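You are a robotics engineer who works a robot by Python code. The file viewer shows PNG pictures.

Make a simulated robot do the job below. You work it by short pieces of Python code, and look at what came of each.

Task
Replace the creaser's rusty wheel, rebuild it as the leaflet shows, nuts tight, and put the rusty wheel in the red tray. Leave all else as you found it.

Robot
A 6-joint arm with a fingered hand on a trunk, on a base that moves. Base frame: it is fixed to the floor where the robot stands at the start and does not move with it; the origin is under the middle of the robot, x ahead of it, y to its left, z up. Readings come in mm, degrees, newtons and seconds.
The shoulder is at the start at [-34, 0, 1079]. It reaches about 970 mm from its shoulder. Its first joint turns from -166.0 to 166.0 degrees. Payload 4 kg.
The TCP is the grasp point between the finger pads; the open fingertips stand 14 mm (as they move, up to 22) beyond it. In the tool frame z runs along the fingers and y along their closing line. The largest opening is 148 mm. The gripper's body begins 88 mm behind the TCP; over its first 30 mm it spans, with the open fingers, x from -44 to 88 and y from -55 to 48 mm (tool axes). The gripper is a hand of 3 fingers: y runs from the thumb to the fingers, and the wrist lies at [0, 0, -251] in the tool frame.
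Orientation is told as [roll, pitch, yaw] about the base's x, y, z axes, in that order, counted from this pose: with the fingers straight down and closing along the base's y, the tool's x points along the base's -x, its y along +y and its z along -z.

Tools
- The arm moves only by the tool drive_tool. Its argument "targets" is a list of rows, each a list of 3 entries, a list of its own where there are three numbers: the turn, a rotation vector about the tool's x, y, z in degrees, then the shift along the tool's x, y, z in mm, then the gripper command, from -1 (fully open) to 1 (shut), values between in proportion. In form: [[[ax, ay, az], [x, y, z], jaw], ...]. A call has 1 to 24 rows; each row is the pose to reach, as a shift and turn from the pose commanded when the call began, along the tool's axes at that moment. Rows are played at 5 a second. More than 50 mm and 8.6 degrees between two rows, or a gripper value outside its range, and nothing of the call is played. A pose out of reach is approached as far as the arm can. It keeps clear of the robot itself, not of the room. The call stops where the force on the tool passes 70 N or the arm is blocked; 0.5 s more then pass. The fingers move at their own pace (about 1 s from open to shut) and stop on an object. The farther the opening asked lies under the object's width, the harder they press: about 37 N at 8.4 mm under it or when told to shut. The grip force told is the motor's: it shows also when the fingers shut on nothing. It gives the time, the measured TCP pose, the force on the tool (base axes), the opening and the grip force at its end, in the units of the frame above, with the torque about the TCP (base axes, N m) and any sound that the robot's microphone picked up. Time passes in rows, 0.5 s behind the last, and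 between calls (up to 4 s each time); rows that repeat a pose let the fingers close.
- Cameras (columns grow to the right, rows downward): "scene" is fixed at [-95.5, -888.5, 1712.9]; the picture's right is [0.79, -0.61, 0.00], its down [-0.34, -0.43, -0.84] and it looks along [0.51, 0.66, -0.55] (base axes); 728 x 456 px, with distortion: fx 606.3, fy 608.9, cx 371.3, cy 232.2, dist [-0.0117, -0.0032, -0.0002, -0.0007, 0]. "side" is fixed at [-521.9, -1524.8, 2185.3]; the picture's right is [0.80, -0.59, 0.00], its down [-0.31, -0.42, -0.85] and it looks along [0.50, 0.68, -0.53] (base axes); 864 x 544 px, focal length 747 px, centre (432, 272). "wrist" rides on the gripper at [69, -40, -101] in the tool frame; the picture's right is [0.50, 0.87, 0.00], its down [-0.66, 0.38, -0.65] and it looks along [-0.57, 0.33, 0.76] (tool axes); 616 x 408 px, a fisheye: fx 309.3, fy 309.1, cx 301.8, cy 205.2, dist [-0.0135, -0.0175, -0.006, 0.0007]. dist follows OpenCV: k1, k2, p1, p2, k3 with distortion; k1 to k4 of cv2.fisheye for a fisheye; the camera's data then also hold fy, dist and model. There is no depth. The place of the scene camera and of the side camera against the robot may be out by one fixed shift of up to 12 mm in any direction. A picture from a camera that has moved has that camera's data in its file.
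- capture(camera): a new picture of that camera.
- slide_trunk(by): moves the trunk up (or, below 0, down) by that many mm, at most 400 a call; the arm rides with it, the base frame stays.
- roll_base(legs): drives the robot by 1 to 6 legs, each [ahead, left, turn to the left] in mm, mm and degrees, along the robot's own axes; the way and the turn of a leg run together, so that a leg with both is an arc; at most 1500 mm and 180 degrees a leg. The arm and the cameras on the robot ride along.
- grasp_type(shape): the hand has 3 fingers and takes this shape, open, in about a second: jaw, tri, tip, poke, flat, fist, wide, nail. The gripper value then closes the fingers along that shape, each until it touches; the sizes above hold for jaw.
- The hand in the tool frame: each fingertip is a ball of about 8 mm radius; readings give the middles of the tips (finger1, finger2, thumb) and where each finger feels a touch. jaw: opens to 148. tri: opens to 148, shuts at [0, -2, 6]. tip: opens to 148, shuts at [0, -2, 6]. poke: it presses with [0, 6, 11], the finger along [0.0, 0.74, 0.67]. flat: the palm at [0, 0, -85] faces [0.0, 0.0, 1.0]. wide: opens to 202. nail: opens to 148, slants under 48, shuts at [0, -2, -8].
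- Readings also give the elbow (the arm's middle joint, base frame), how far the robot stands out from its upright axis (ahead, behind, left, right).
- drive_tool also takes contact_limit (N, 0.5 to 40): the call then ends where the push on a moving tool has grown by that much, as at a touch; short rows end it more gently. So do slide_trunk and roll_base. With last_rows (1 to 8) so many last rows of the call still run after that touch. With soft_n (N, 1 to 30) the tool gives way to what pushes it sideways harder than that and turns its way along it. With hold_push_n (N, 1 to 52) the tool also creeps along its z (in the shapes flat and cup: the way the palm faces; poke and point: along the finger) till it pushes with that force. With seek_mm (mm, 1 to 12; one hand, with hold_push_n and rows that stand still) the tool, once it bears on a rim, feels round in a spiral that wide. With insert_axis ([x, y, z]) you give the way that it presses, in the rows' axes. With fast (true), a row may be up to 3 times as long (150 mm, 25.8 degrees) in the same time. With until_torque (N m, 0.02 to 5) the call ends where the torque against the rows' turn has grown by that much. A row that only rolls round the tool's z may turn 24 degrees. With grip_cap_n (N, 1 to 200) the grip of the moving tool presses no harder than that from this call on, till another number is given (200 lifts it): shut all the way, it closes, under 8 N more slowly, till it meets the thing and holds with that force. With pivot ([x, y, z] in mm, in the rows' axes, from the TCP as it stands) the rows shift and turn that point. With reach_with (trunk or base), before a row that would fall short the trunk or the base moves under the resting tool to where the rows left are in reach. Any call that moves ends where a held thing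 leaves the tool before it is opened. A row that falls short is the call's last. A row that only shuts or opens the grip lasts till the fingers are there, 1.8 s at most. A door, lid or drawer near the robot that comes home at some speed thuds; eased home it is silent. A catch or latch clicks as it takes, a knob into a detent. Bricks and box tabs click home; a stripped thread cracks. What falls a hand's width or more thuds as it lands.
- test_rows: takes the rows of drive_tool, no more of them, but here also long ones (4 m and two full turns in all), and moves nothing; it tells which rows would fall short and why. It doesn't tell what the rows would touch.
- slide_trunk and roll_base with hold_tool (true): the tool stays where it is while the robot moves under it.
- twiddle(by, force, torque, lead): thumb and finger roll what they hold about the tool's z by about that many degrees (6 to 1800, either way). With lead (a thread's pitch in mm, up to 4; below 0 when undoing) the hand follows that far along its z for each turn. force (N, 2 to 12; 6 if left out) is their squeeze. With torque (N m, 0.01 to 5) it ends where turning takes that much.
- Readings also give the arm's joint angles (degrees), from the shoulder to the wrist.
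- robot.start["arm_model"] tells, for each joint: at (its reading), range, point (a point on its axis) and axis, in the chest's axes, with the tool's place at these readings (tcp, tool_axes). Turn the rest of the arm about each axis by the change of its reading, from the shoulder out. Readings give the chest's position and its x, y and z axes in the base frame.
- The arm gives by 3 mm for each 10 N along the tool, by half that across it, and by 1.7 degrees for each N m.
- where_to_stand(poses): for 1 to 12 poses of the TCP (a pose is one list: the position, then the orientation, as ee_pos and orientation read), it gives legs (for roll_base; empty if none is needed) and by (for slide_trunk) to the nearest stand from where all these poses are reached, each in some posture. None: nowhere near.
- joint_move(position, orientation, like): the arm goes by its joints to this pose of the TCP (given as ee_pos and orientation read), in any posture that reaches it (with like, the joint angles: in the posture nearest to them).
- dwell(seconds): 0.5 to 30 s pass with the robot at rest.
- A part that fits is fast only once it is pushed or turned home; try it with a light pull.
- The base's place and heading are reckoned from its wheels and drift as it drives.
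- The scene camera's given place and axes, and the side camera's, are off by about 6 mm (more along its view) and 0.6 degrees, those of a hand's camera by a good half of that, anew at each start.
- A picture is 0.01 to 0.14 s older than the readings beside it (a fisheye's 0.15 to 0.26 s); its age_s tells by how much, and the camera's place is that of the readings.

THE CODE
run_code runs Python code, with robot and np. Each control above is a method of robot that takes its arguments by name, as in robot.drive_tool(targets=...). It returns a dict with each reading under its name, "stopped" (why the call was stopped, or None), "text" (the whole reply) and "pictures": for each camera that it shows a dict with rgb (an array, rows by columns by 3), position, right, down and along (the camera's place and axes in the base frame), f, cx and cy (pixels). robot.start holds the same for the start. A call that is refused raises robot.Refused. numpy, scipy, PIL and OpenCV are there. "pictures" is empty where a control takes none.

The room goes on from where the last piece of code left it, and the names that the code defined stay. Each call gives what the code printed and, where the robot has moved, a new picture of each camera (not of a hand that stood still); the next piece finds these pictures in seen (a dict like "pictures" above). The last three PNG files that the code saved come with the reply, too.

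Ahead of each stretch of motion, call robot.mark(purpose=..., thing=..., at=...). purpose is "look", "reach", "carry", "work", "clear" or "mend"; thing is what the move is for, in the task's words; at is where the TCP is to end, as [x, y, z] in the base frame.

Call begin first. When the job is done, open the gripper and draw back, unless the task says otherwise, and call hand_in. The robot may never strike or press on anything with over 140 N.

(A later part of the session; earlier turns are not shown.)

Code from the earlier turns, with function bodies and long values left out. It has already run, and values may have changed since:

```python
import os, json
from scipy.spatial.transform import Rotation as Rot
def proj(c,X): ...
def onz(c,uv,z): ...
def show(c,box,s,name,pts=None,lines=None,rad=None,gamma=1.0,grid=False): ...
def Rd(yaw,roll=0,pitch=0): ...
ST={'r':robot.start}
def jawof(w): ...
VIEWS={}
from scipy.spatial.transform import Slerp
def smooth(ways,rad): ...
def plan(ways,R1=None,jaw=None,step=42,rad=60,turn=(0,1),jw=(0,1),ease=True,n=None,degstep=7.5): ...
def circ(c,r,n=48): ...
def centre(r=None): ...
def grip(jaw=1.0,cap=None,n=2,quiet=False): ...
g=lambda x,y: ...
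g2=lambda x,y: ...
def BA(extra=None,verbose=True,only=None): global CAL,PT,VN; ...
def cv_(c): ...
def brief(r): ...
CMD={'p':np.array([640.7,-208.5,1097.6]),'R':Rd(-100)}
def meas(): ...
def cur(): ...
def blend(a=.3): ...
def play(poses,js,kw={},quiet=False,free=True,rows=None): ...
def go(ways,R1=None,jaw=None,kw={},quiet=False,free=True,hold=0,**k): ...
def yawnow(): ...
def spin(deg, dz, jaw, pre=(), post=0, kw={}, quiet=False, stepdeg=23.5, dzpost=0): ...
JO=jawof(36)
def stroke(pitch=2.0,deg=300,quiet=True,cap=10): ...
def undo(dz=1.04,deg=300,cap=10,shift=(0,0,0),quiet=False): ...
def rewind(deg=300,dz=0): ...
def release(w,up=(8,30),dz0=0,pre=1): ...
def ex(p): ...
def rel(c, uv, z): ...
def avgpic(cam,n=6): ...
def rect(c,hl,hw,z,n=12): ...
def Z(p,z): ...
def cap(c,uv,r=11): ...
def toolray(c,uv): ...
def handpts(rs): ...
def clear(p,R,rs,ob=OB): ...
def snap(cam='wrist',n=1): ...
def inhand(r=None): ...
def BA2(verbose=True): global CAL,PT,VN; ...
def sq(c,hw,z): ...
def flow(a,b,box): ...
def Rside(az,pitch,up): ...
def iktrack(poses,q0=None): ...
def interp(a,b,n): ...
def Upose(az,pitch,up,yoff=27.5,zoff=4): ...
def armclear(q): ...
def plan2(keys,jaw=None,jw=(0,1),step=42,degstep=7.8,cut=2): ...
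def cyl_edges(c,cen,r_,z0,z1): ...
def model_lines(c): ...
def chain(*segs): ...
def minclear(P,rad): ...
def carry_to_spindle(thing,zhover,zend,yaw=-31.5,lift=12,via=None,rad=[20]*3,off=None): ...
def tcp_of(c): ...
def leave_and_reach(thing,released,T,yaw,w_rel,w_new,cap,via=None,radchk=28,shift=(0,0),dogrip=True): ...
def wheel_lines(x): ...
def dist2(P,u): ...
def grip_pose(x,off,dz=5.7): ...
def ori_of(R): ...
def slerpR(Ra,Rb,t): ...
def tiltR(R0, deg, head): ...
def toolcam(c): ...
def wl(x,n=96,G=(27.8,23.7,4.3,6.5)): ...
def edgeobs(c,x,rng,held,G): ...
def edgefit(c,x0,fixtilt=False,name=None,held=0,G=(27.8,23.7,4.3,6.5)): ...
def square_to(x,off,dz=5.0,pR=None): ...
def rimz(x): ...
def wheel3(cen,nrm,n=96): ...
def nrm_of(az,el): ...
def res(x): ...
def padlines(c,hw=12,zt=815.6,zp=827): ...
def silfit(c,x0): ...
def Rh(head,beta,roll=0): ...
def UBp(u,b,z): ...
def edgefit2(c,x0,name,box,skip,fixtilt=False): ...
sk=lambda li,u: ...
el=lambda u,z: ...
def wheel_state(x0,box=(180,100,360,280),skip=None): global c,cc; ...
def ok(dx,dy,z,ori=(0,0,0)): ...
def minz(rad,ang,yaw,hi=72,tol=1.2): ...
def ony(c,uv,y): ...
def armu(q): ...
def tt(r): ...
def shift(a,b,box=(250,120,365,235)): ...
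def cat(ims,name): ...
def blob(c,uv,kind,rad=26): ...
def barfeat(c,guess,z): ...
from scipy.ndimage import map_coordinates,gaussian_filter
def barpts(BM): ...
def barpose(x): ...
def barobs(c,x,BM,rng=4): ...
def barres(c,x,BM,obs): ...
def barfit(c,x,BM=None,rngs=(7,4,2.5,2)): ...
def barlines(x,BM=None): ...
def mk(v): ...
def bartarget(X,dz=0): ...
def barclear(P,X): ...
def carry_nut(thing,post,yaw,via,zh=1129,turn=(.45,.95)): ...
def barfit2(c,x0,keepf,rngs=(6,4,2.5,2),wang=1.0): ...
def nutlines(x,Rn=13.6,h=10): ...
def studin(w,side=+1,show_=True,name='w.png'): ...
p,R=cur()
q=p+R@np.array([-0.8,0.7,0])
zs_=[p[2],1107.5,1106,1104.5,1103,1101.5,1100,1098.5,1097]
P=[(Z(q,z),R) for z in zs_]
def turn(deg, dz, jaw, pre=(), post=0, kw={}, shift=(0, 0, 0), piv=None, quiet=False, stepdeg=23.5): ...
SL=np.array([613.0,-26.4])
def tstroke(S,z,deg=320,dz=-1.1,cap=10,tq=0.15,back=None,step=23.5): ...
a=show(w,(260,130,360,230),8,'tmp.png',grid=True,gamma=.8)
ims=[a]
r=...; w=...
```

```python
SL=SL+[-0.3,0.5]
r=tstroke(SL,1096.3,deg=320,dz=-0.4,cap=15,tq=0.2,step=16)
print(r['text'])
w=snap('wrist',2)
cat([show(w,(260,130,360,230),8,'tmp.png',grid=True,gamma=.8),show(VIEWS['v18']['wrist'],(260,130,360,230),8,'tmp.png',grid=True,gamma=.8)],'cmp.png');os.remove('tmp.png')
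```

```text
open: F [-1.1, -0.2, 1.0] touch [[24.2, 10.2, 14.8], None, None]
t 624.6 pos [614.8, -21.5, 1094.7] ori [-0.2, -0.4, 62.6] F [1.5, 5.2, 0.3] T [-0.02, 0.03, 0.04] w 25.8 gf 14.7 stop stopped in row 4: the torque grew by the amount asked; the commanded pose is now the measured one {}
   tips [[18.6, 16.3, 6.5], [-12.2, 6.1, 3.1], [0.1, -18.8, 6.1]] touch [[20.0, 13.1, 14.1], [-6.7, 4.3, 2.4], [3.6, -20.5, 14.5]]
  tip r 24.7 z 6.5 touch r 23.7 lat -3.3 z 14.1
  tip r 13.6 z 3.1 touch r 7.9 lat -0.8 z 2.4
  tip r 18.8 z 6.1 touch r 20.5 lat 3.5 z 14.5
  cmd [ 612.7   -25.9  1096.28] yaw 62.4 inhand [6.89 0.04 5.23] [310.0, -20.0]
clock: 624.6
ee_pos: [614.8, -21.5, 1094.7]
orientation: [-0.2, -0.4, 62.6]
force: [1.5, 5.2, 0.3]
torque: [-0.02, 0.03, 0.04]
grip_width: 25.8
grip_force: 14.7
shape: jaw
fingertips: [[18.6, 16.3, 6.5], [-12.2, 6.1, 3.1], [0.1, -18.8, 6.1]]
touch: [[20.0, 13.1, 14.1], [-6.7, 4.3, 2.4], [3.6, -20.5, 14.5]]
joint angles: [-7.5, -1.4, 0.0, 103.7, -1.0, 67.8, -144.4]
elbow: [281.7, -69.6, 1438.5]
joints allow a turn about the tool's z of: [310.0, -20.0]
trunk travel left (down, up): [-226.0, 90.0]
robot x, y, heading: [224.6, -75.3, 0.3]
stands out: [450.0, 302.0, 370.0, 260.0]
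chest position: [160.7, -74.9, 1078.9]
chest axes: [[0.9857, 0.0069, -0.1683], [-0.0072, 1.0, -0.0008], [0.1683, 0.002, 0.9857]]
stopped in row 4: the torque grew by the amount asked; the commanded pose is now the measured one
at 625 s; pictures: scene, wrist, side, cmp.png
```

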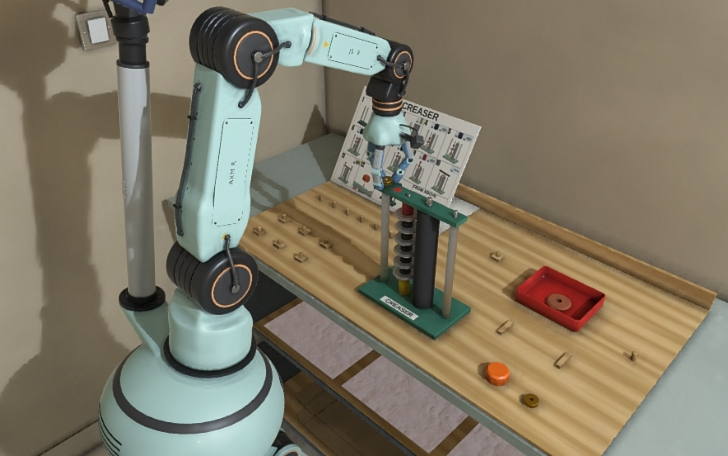

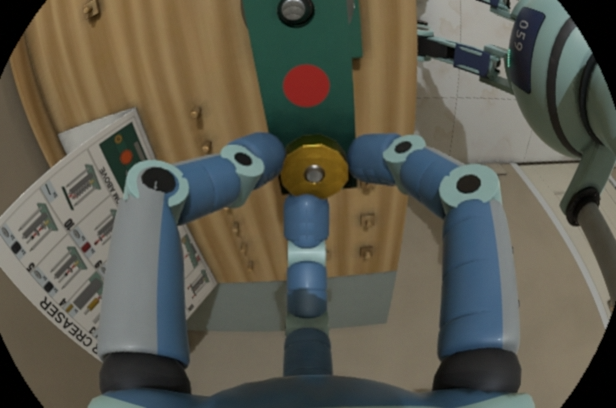

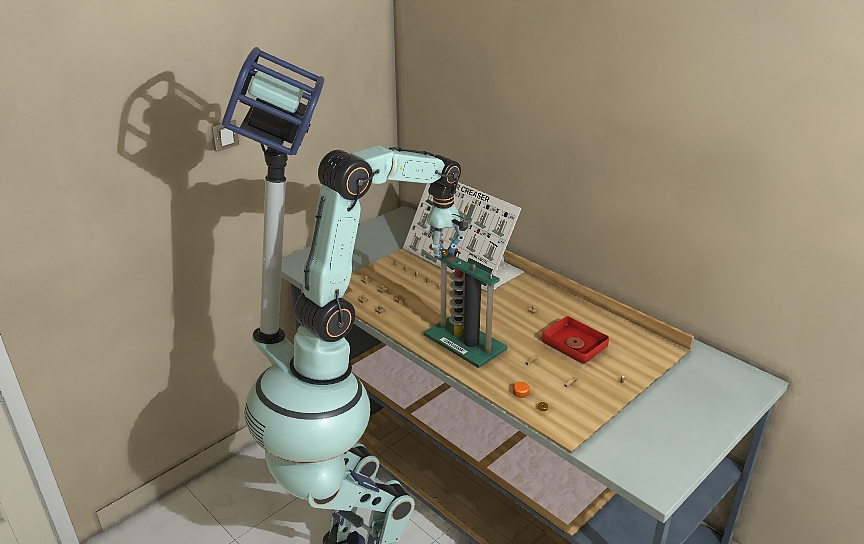

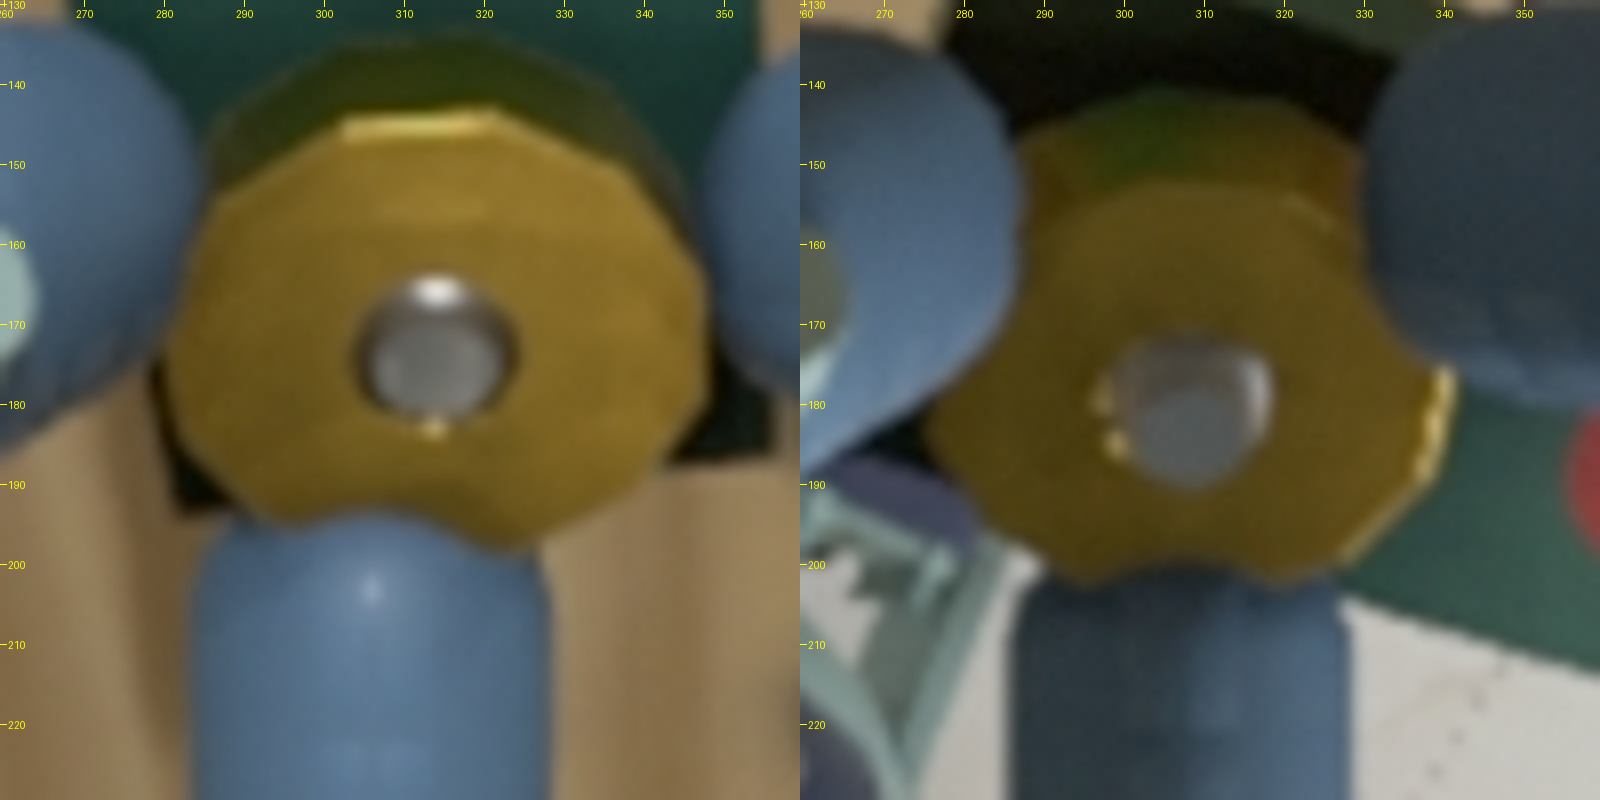

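```python
CMD['p'],CMD['R']=meas()
st,x1=studin(w,show_=False);tc=toolcam(w);nc=onz(tc,(314,173.7),3.5);print(nc)
p,R=cur();e=R@np.r_[nc[:2]-np.array([0.1,-0.1]),0]+np.array([1.5,5.2,0])*.15;print('shift',e)
robot.mark(purpose="mend",thing="left nut",at=(p+e+[0,0,1]).tolist())
q=p+e+[0,0,1.0];R80=Rd(80,roll=-0.05,pitch=0.0)
Rm=Slerp([0,1],Rot.from_matrix([R,R80]))
P=[(p+[0,0,.7],R)]+[(p+[0,0,1]+e*f,Rm(f).as_matrix()) for f in(.34,.67,1,1,1)]
r=play(P,[jawof(38)]*2+[JO]*4,free=False);print(CMD['p'])
w=snap('wrist',3);st,x1=studin(w,show_=False)
show(w,(260,130,360,230),8,'w.png',grid=True,gamma=.8)
```

```text
fit [ 79.93 -55.43  14.7    0.36  -0.03 142.91] 70 0.07945103150586977 stud base in tool [ 6.74 -0.11 14.75] tool [ 614.47  -22.53 1094.2 ]
[ 5.54 -0.37  3.5 ]
shift [-2.03 -4.17 -0.04]
t 627.6 pos [611.8, -27.7, 1096.1] ori [0.2, -0.2, 79.7] F [0.11, 0.37, 0.55] T [-0.01, 0.01, -0.01] w 35.7 gf 0.0 stop None {}
   tips [[21.9, 13.6, 6.0], [-21.8, 13.5, 6.2], [0.9, -26.0, 5.9]] touch [[23.0, 8.8, 14.9], None, None]
[ 612.77  -25.67 1095.66]
fit [ 86.97 -30.63  15.4   -0.9   -0.13 161.78] 88 0.1092339692580433 stud base in tool [-0.18 -1.95 15.61] tool [ 610.65  -27.93 1095.01]
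at 628 s; pictures: scene, wrist, side, w.png
```

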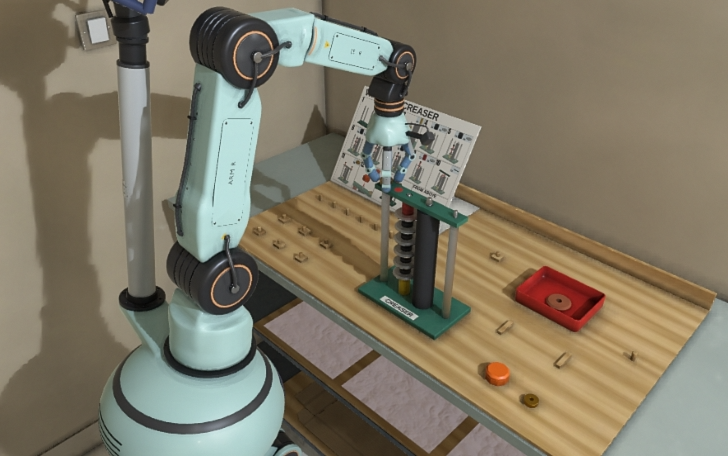

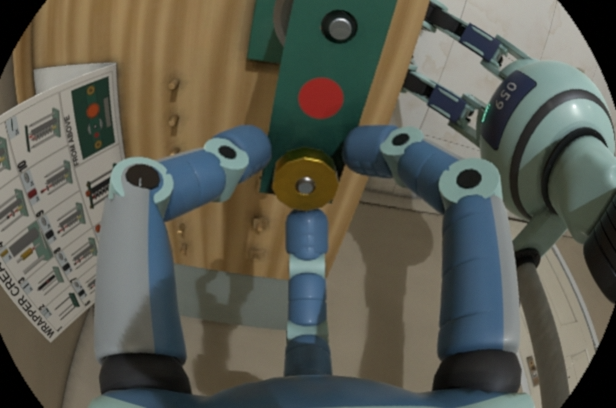

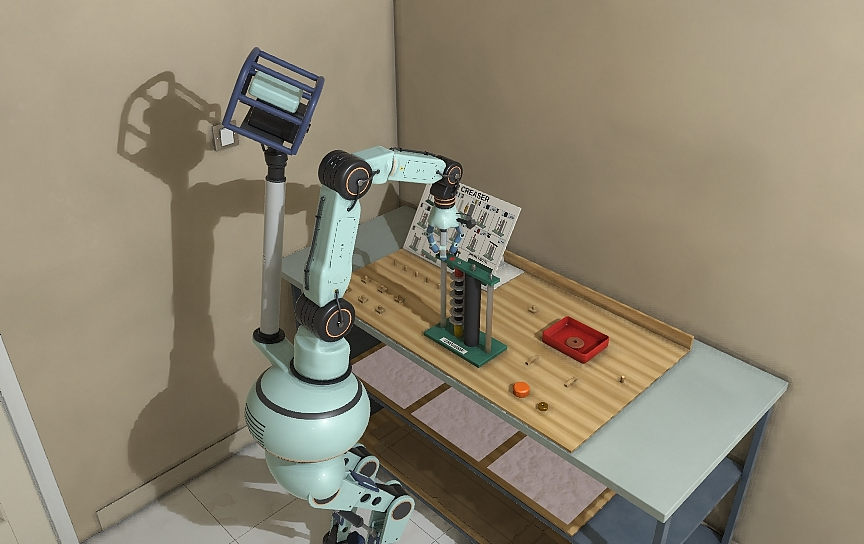

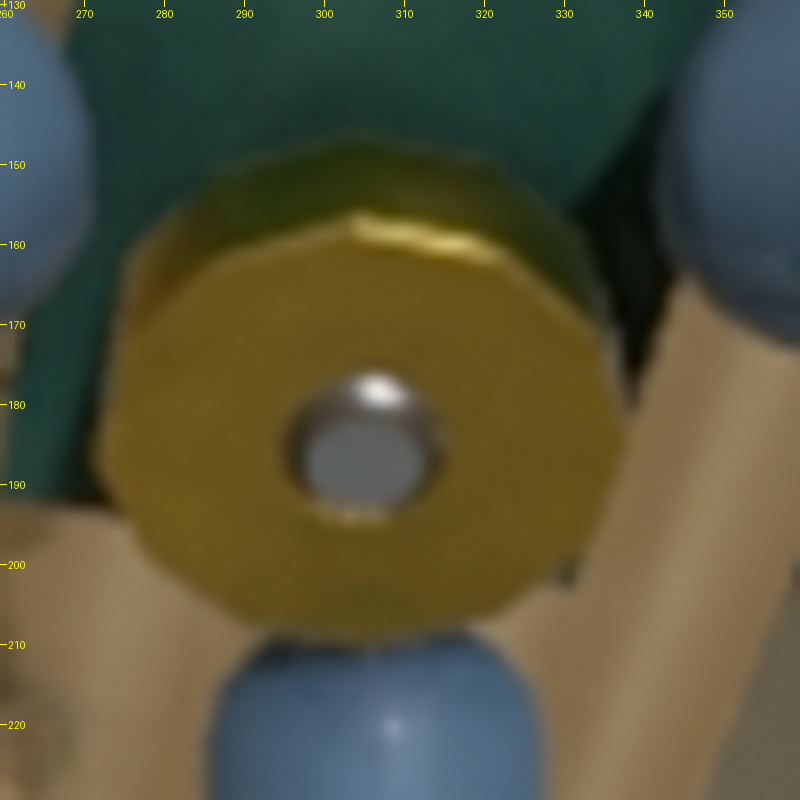

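```python
p,R=cur();sh=R@np.array([-0.9,-1.2,0]);sh[2]=1.2
SL=(p+sh)[:2];ZL=p[2]+1.2
robot.mark(purpose="work",thing="left nut",at=[float(SL[0]),float(SL[1]),float(ZL-1)])
r=turn(320,-1.0,1.0,pre=(JO,1.0,1.0),post=2,shift=sh,kw=dict(grip_cap_n=12,until_torque=0.2),stepdeg=20);tt(r)
print('  cmd',CMD['p'],'yaw',round(yawnow(),1),'inhand',inhand(),r["joints allow a turn about the tool's z of"])
w=snap('wrist',3)
cat([show(w,(260,130,360,230),8,'tmp.png',grid=True,gamma=.8),show(VIEWS['v18']['wrist'],(260,130,360,230),8,'tmp.png',grid=True,gamma=.8)],'cmp.png');os.remove('tmp.png')
```

```text
t 632.8 pos [613.2, -28.1, 1096.1] ori [0.0, -0.2, 119.9] F [-0.64, -0.44, 0.43] T [-0.04, 0.01, 0.07] w 21.7 gf 11.9 stop None {}
   tips [[16.0, 9.2, 6.1], [-16.3, 8.9, 6.1], [0.5, -17.8, 5.7]] touch [[12.2, 6.7, 7.7], [-13.1, 7.7, 7.7], [0.1, -12.9, 6.1]]
  tip r 18.5 z 6.1 touch r 13.9 lat -0.3 z 7.7
  tip r 18.6 z 6.1 touch r 15.2 lat -0.5 z 7.7
  tip r 17.8 z 5.7 touch r 12.9 lat -0.3 z 6.1
  cmd [ 614.11  -25.   1095.86] yaw 120.0 inhand [-0.07  0.48  5.97] [10.0, -330.0]
at 633 s; pictures: scene, wrist, side, cmp.png
```

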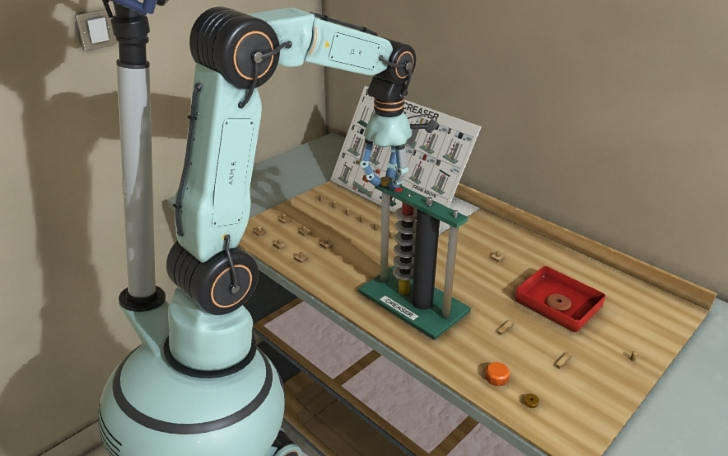

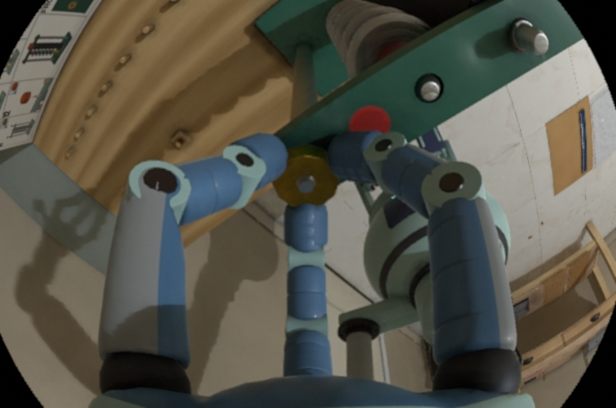

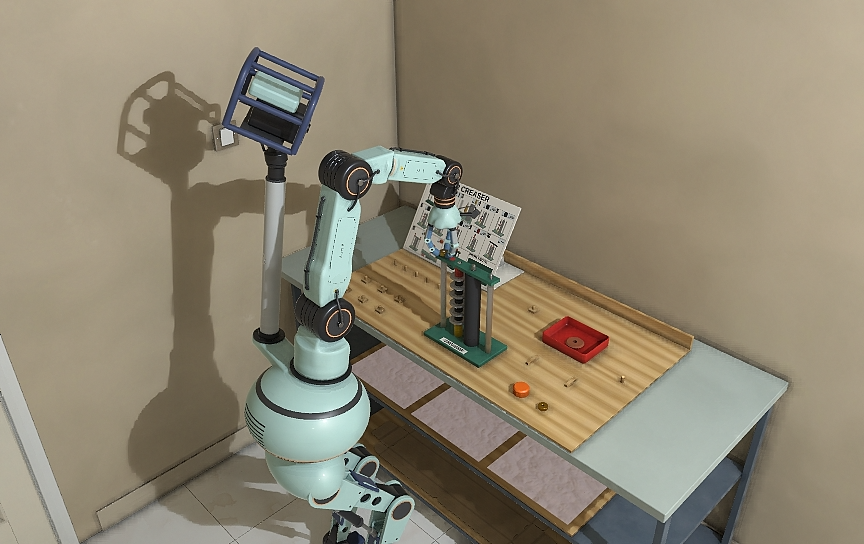

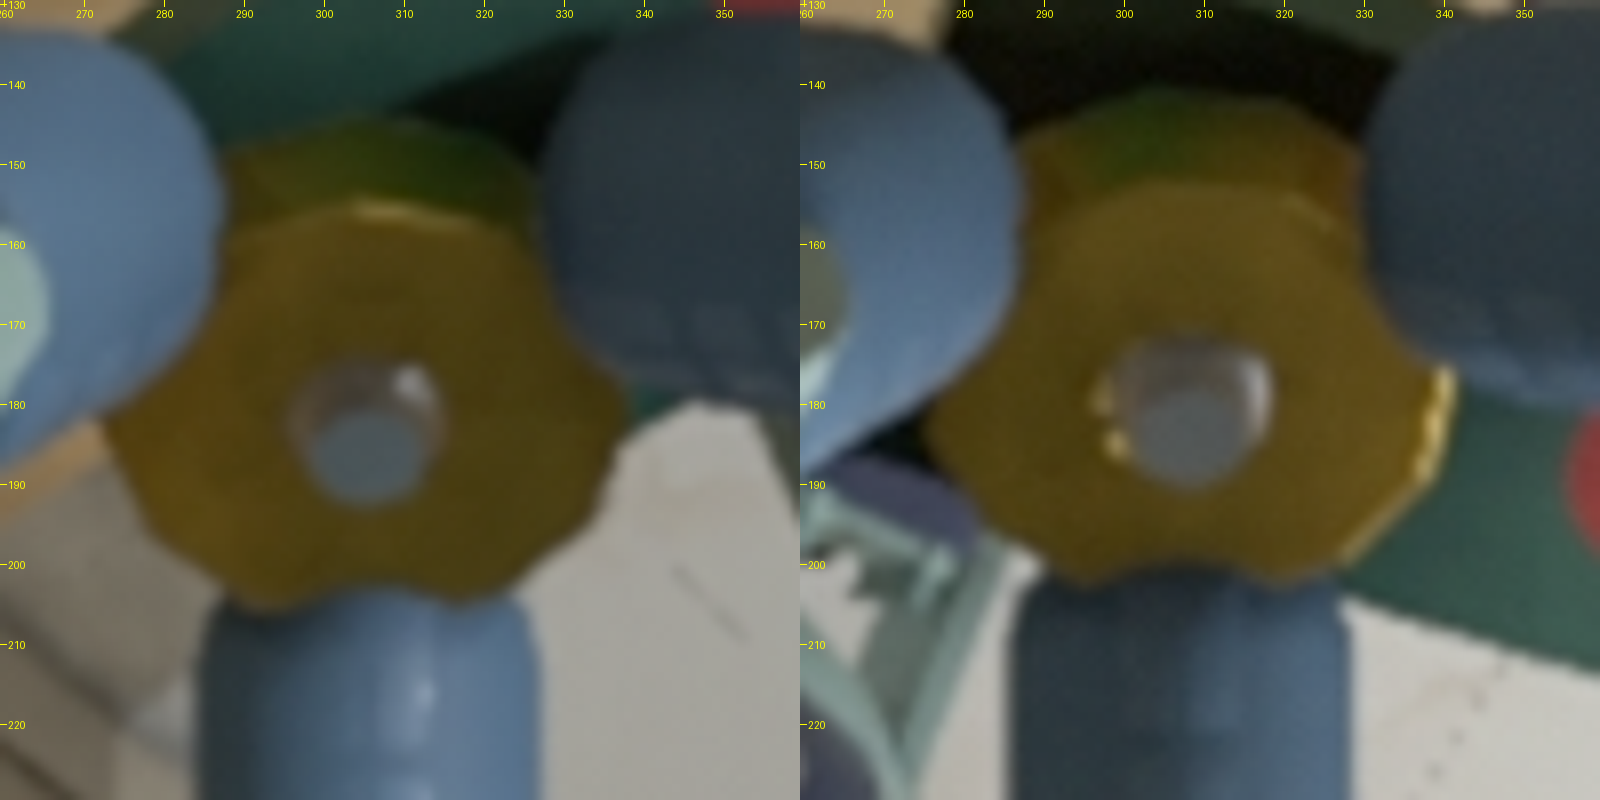

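```python
SL=cur()[0][:2]+(cur()[1]@np.array([-0.4,-0.5,0]))[:2]
r=tstroke(SL,1096.7,deg=170,back=180,dz=-0.4,cap=18,tq=0.25,step=10)
print(r['torque'],r['force'],r.get('heard'))
w=snap('wrist',3)
cat([show(w,(260,130,360,230),8,'tmp.png',grid=True,gamma=.8),show(VIEWS['v18']['wrist'],(260,130,360,230),8,'tmp.png',grid=True,gamma=.8)],'cmp.png');os.remove('tmp.png')
```

```text
open: F [-0.9, -0.2, 0.7] touch None
t 640.0 pos [612.7, -27.9, 1095.7] ori [0.2, 0.0, 129.3] F [-5.28, -2.24, 0.03] T [0.0, 0.07, 0.03] w 24.1 gf 17.9 stop None {}
   tips [[15.3, 9.3, 4.7], [-15.6, 9.7, 5.9], [0.0, -18.7, 4.7]] touch [[12.1, 5.3, 4.9], [-11.2, 6.7, 6.5], [0.5, -13.5, 4.4]]
  tip r 17.9 z 4.7 touch r 13.1 lat -1.8 z 4.9
  tip r 18.4 z 5.9 touch r 13.0 lat 0.2 z 6.5
  tip r 18.7 z 4.7 touch r 13.5 lat 0.5 z 4.4
  cmd [ 614.34  -24.4  1096.3 ] yaw 130.0 inhand [-0.28 -0.37  5.1 ] [20.0, -320.0]
[0.0, 0.07, 0.03] [-5.8, -1.9, -0.3] None
at 640 s; pictures: scene, wrist, side, cmp.png
```

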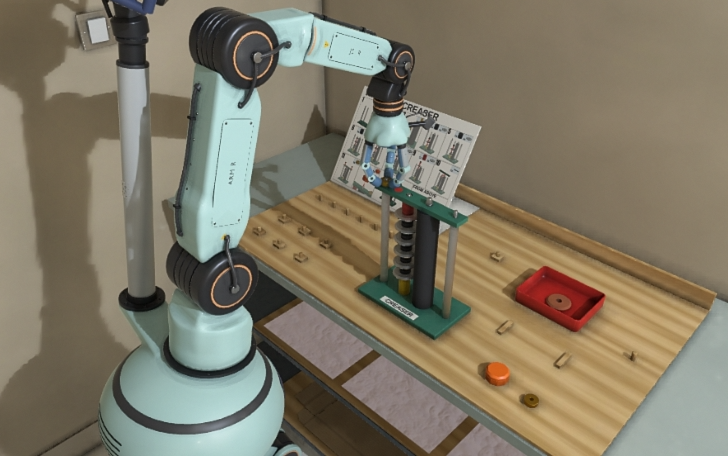

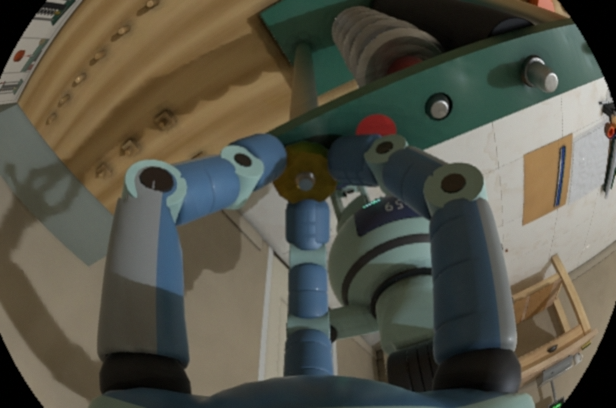

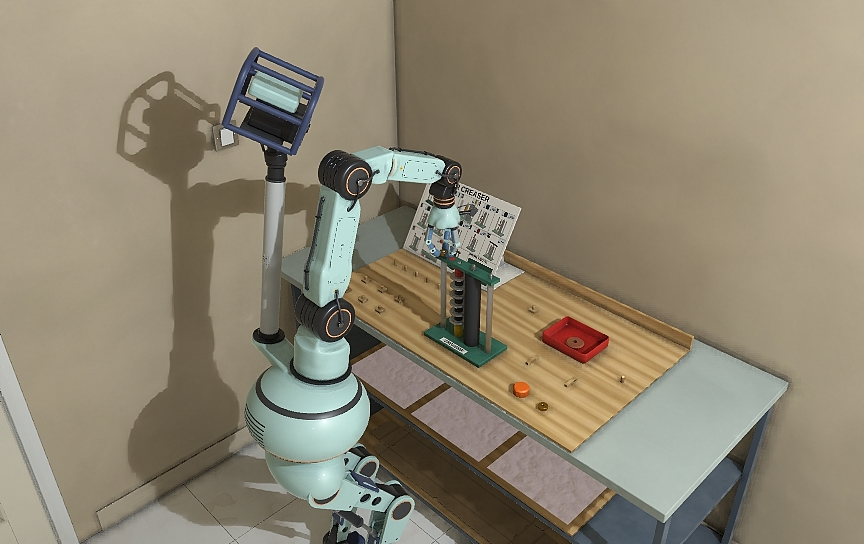

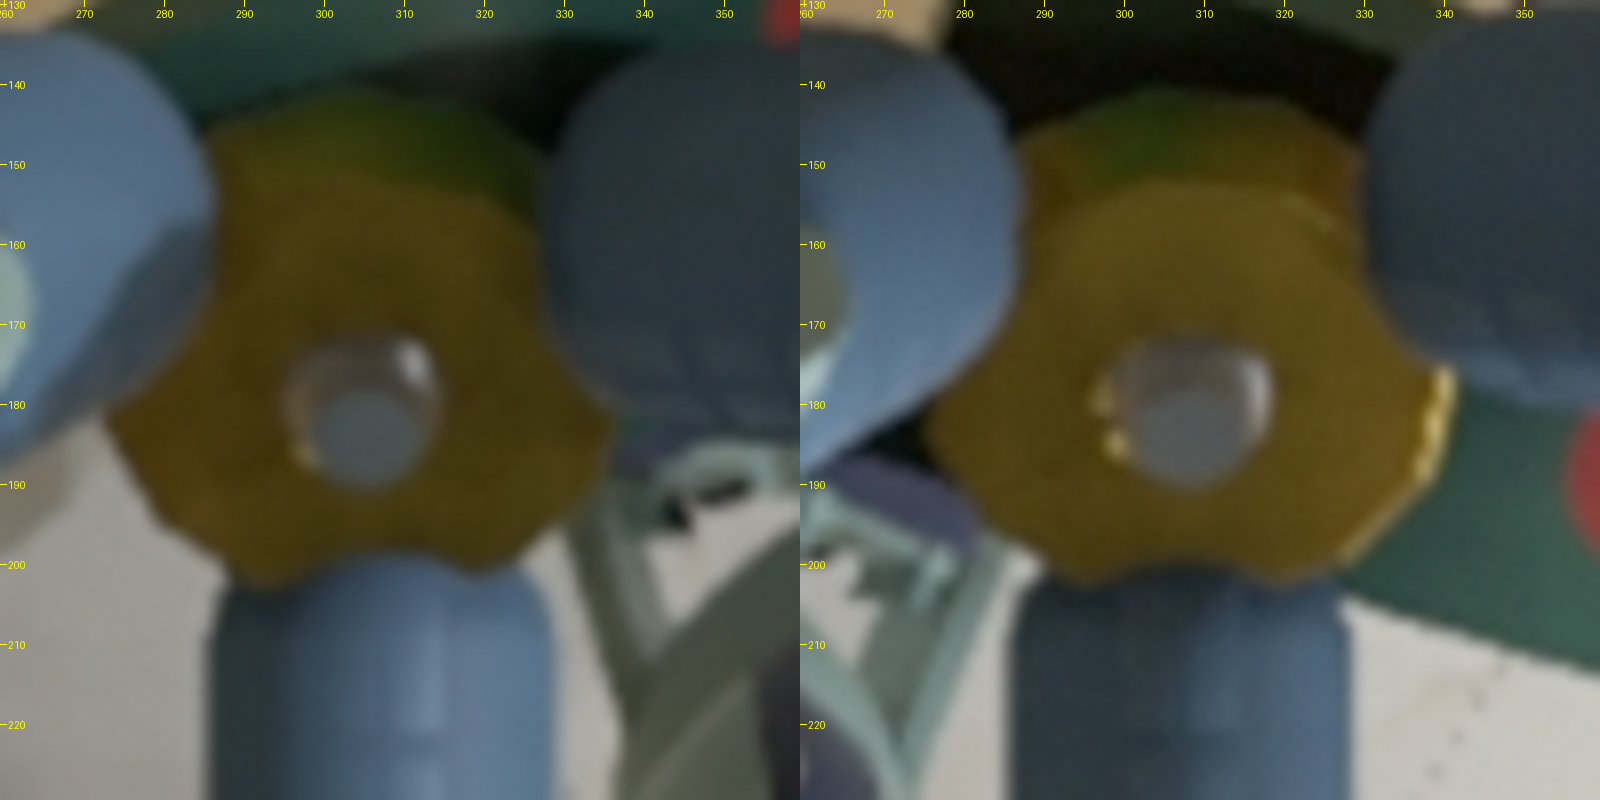

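```python
def nutfit(c,uv0,z0=4.5,Rn=13.75,dbg=None):
    tc=toolcam(c);im=np.stack([gaussian_filter(c['rgb'][...,k].astype(float),.5) for k in range(3)])
    def grad(U,N):
        a=np.stack([map_coordinates(im[k],[(U+.6*N)[:,1],(U+.6*N)[:,0]],order=3,prefilter=False)-map_coordinates(im[k],[(U-.6*N)[:,1],(U-.6*N)[:,0]],order=3,prefilter=False) for k in range(3)]);return a
    def poly(x):
        a=np.radians(x[2]+30*np.arange(13));V=np.c_[x[0]+x[3]*np.cos(a),x[1]+x[3]*np.sin(a),0*a+z0];U=proj(tc,V);pts=[];ns=[]
        for u,v in zip(U[:-1],U[1:]):
            e=(v-u)/np.linalg.norm(v-u)
            for t in(.15,.38,.62,.85): pts.append(u+t*(v-u));ns.append([e[1],-e[0]])
        return np.array(pts),np.array(ns),V
    def sc(x):
        U,N,_=poly(x);g=np.linalg.norm(grad(U,N),axis=0);ang=np.degrees(np.arctan2(U[:,1]-uv0[1],U[:,0]-uv0[0]))
        ok=~((abs(ang-90)<28)|(abs(ang+30)<27)|(abs(ang+150)<27));return -np.minimum(g,25)[ok].mean()
    from scipy.optimize import minimize
    c0=onz(tc,uv0,z0);best=min((minimize(sc,[c0[0],c0[1],ph,Rn],method='Nelder-Mead',options=dict(initial_simplex=np.array([c0[0],c0[1],ph,Rn])+np.r_[np.zeros((1,4)),np.diag([.4,.4,4,.2])],xatol=.01,fatol=.01)) for ph in(0,10,20)),key=lambda s:s.fun);x=best.x
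    def tipc(y):
        X=circ([y[0],y[1],z0],y[2],33)[:-1];U=proj(tc,X);N=U-U.mean(0);N/=np.linalg.norm(N,axis=1)[:,None];return U,N,X
    def sc2(y):
        U,N,_=tipc(y);g=grad(U,N);return (g[2]-g[0]*.5).mean()
    c1=onz(tc,(uv0[0],uv0[1]+3.5),z0);y=minimize(sc2,[c1[0],c1[1],3],method='Nelder-Mead',options=dict(initial_simplex=np.array([c1[0],c1[1],3])+np.r_[np.zeros((1,3)),np.diag([.4,.4,.2])],xatol=.01,fatol=.01)).x
    d=np.array([x[0],x[1],z0])-tc['position'];h=-((y[:2]-x[:2])@d[:2])/(d[:2]@d[:2])*d[2]
    im_=show(tc,(260,130,360,230),6,'tmp.png',lines=[poly(x)[2],circ([y[0],y[1],z0],y[2])],gamma=.7)
    print('nut',x,'tip',y,'stud proud %.2f'%-h);return x,-h,im_
ims=[]
for c,uv in((w,(305,179.5)),(VIEWS['v18']['wrist'],(308,179.7)),(VIEWS['v19']['wrist'],(307.5,181))): ims.append(nutfit(c,uv)[2])
cat(ims,'cmp.png');os.remove('tmp.png')
print(ST['r']['text'])
```

```text
nut [ 0.5  -1.51 -2.31 13.84] tip [-1.77 -0.3   3.07] stud proud 3.54
nut [ 1.   -0.25 -4.37 14.13] tip [-1.18  0.83  2.99] stud proud 3.33
nut [ 0.15 -0.33 23.84 13.93] tip [-1.65  0.77  3.02] stud proud 2.87
clock: 640.0
ee_pos: [612.7, -27.9, 1095.7]
orientation: [0.2, 0.0, 129.3]
force: [-5.8, -1.9, -0.3]
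mean force: [-5.28, -2.24, 0.03]
torque: [0.0, 0.07, 0.03]
grip_width: 24.1
grip_force: 17.9
shape: jaw
fingertips: [[15.3, 9.3, 4.7], [-15.6, 9.7, 5.9], [0.0, -18.7, 4.7]]
touch: [[12.1, 5.3, 4.9], [-11.2, 6.7, 6.5], [0.5, -13.5, 4.4]]
joint angles: [-7.1, -1.5, 0.0, 103.6, -1.3, 68.4, 148.6]
elbow: [280.9, -73.5, 1437.3]
joints allow a turn about the tool's z of: [20.0, -320.0]
trunk travel left (down, up): [-226.0, 90.0]
robot x, y, heading: [224.6, -75.2, 0.3]
stands out: [490.0, 302.0, 369.0, 260.0]
chest position: [159.9, -75.1, 1079.4]
chest axes: [[0.9859, 0.0072, -0.1674], [-0.0073, 1.0, 0.0002], [0.1674, 0.001, 0.9859]]
at 640 s; pictures: cmp.png
```

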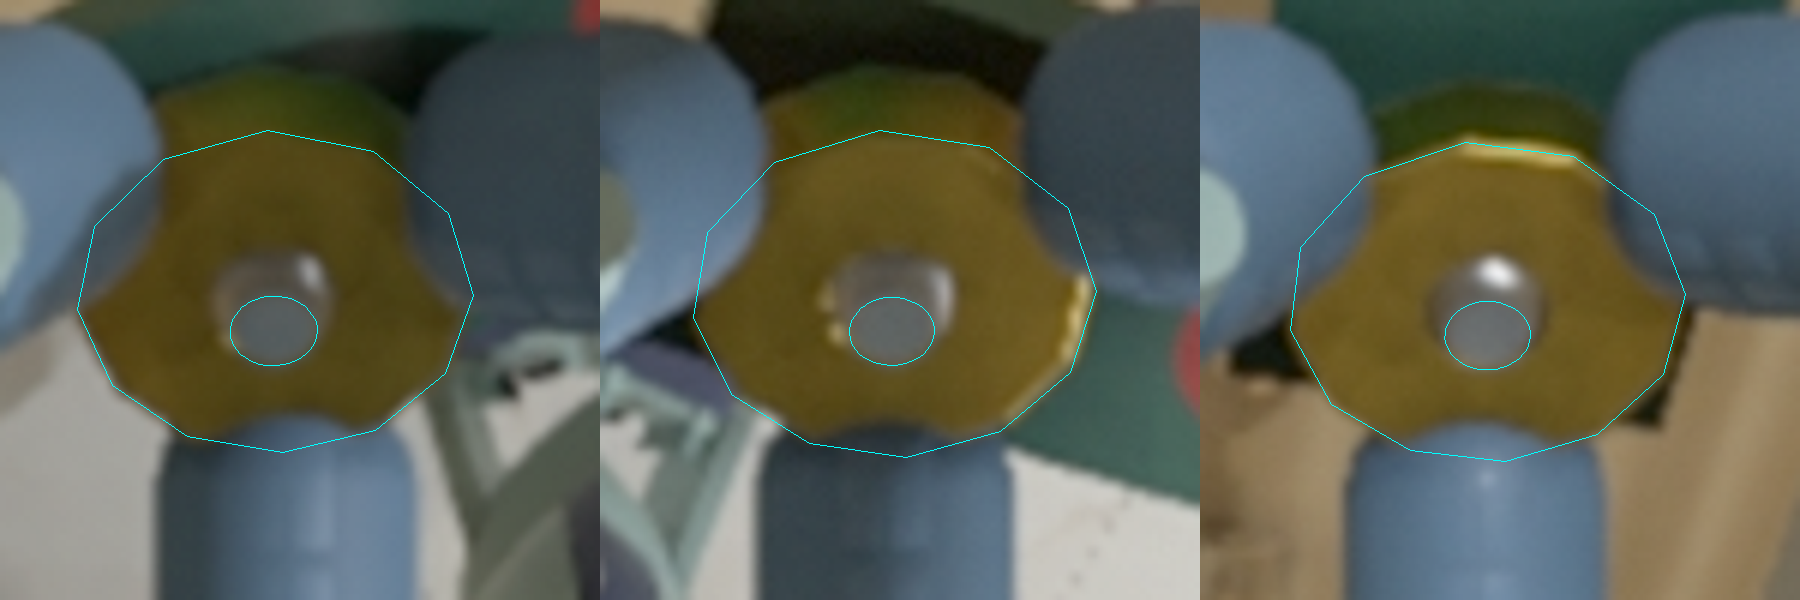

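```python
SL=SL+[-1.1,-0.5]
r=tstroke(SL,1096.7,deg=170,back=180,dz=-0.4,cap=18,tq=0.2,step=9)
print(r['torque'],r['force'],r.get('heard'))
w=snap('wrist',3)
x,h,im=nutfit(w,(306.5,180));im.save('w.png');os.remove('tmp.png')
```

```text
open: F [0.6, 0.6, -0.2] touch None
t 645.0 pos [612.4, -27.4, 1097.5] ori [0.0, -0.1, -113.4] F [-0.1, 0.1, 0.3] T [-0.02, 0.01, 0.19] w 24.3 gf 17.7 stop stopped in row 9: the torque grew by the amount asked; the commanded pose is now the measured one {}
   tips [[17.0, 6.7, 6.4], [-13.5, 9.8, 4.9], [0.0, -19.0, 5.1]] touch [[13.5, 4.8, 6.4], [-10.3, 7.9, 4.9], [0.7, -13.5, 4.4]]
  tip r 18.3 z 6.4 touch r 14.3 lat -0.5 z 6.4
  tip r 16.7 z 4.9 touch r 13.0 lat -0.3 z 4.9
  tip r 19.0 z 5.1 touch r 13.5 lat 0.7 z 4.4
  cmd [ 613.24  -24.9  1096.55] yaw -113.5 inhand [ 0.8  -1.06  5.47] [140.0, -200.0]
[-0.02, 0.01, 0.19] [-0.1, 0.1, 0.3] None
nut [ 2.76 -1.5   3.41 13.62] tip [ 0.52 -0.34  3.1 ] stud proud 3.56
at 645 s; pictures: scene, wrist, side, w.png
```

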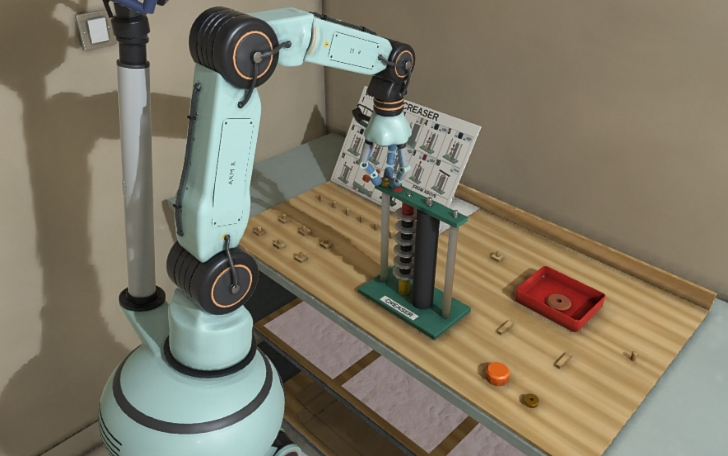

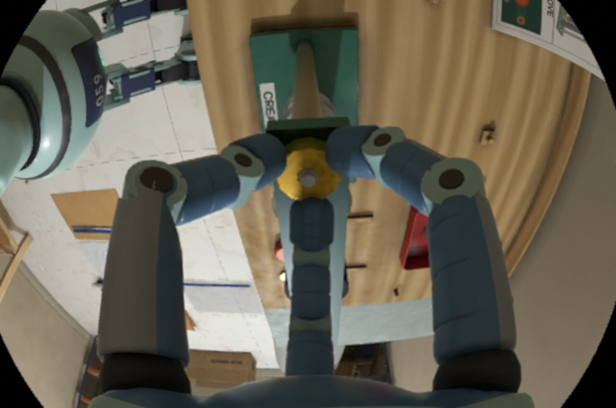

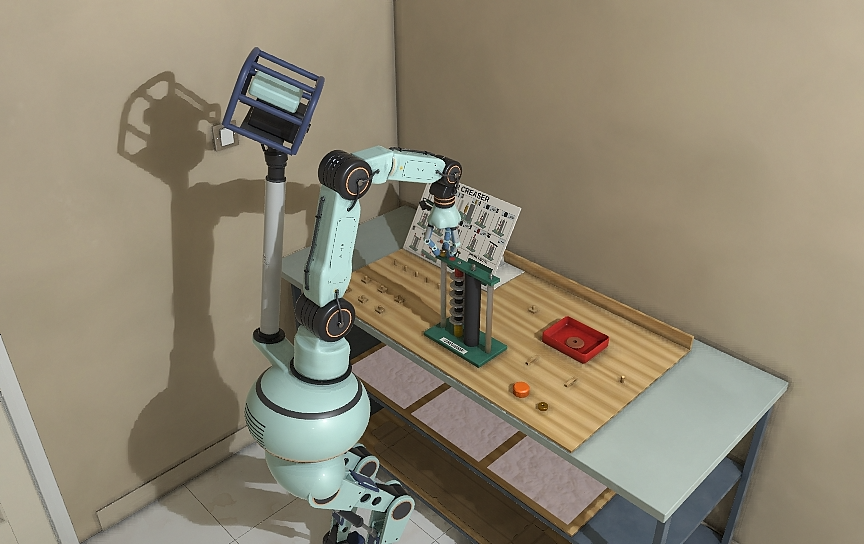

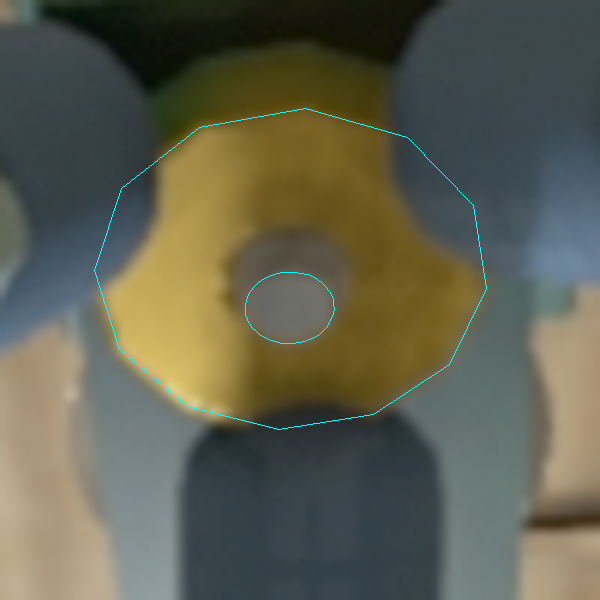

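```python
CMD['p'],CMD['R']=meas();y0=ST['r']['orientation'][2];ph0=x[2]
r=turn(16,0,1.0,post=3,kw=dict(until_torque=0.12),stepdeg=4);tt(r)
print(r['torque'],r['force'],r.get('heard'))
w=snap('wrist',3)
x,h,im=nutfit(w,(308,177));im.save('w.png');os.remove('tmp.png')
print('hand turned',y0-r['orientation'][2],'phase change',x[2]-ph0)
```

```text
t 646.4 pos [612.1, -27.1, 1101.3] ori [0.0, -0.5, -125.3] F [0.0, 1.5, 9.0] T [0.01, -0.01, 0.19] w 24.4 gf 17.9 stop stopped in row 4: the torque grew by the amount asked; the commanded pose is now the measured one {}
   tips [[14.4, 7.8, 4.5], [-13.7, 4.7, 5.2], [-0.3, -12.8, 1.8]] touch [[10.1, 8.6, 11.1], [-11.0, 6.0, 10.8], [0.3, -13.9, 10.7]]
  tip r 16.4 z 4.5 touch r 13.0 lat 2.8 z 11.1
  tip r 14.5 z 5.2 touch r 12.4 lat -2.1 z 10.8
  tip r 12.8 z 1.8 touch r 13.9 lat 0.6 z 10.7
[0.01, -0.01, 0.19] [0.0, 1.5, 9.0] None
nut [ 3.05 -1.5   9.65 13.92] tip [2.22 0.47 3.05] stud proud 2.48
hand turned 11.899999999999991 phase change 6.231991782974484
at 646 s; pictures: scene, wrist, side, w.png
```

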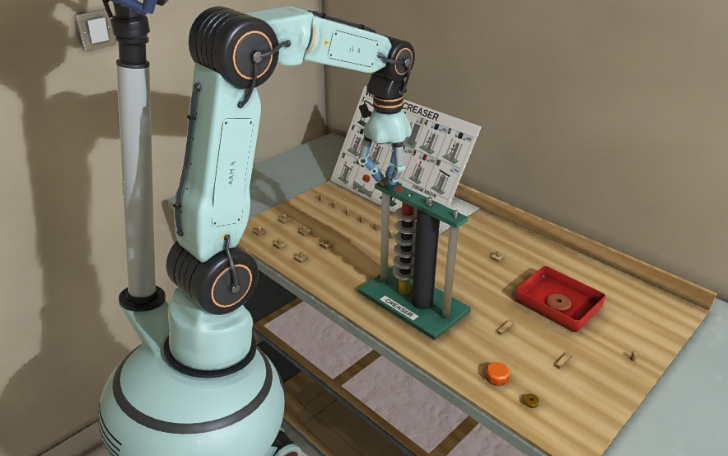

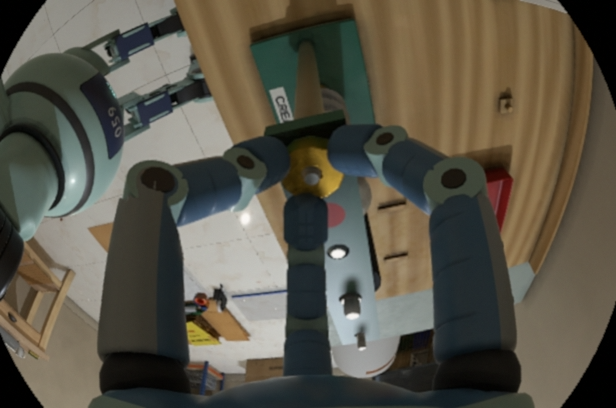

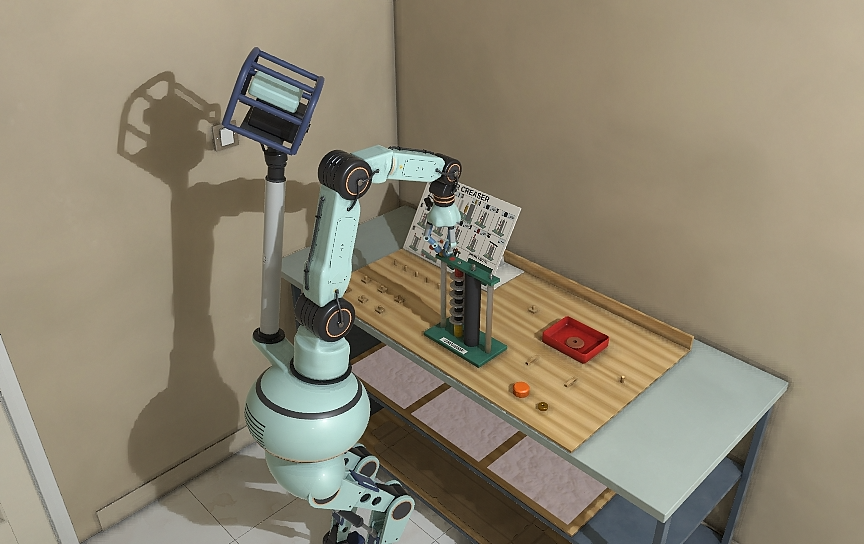

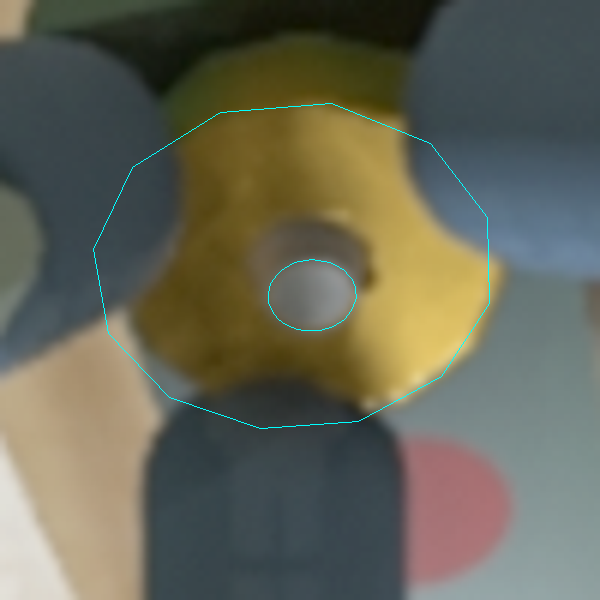

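```python
wprev=dict(VIEWS['v18']['wrist'])
x2,h2,im=nutfit(w,(312,173.5),z0=9.5)
a=show(w,(255,115,365,225),8,'tmp.png',grid=True,gamma=.65)
tc=toolcam(w)
ims=[a]
for ph in (3.4-11.9,3.4):
    ang=np.radians(ph+30*np.arange(13));c0=onz(tc,(312,173.3),9.5)
    ims.append(show(tc,(255,115,365,225),5,'tmp.png',lines=[np.c_[c0[0]+13.8*np.cos(ang),c0[1]+13.8*np.sin(ang),0*ang+9.5]],gamma=.65))
cat(ims,'cmp.png');os.remove('tmp.png')
```

```text
nut [ 1.16  1.26  4.19 14.13] tip [-0.81  2.44  3.2 ] stud proud 3.27
at 646 s; pictures: cmp.png
```

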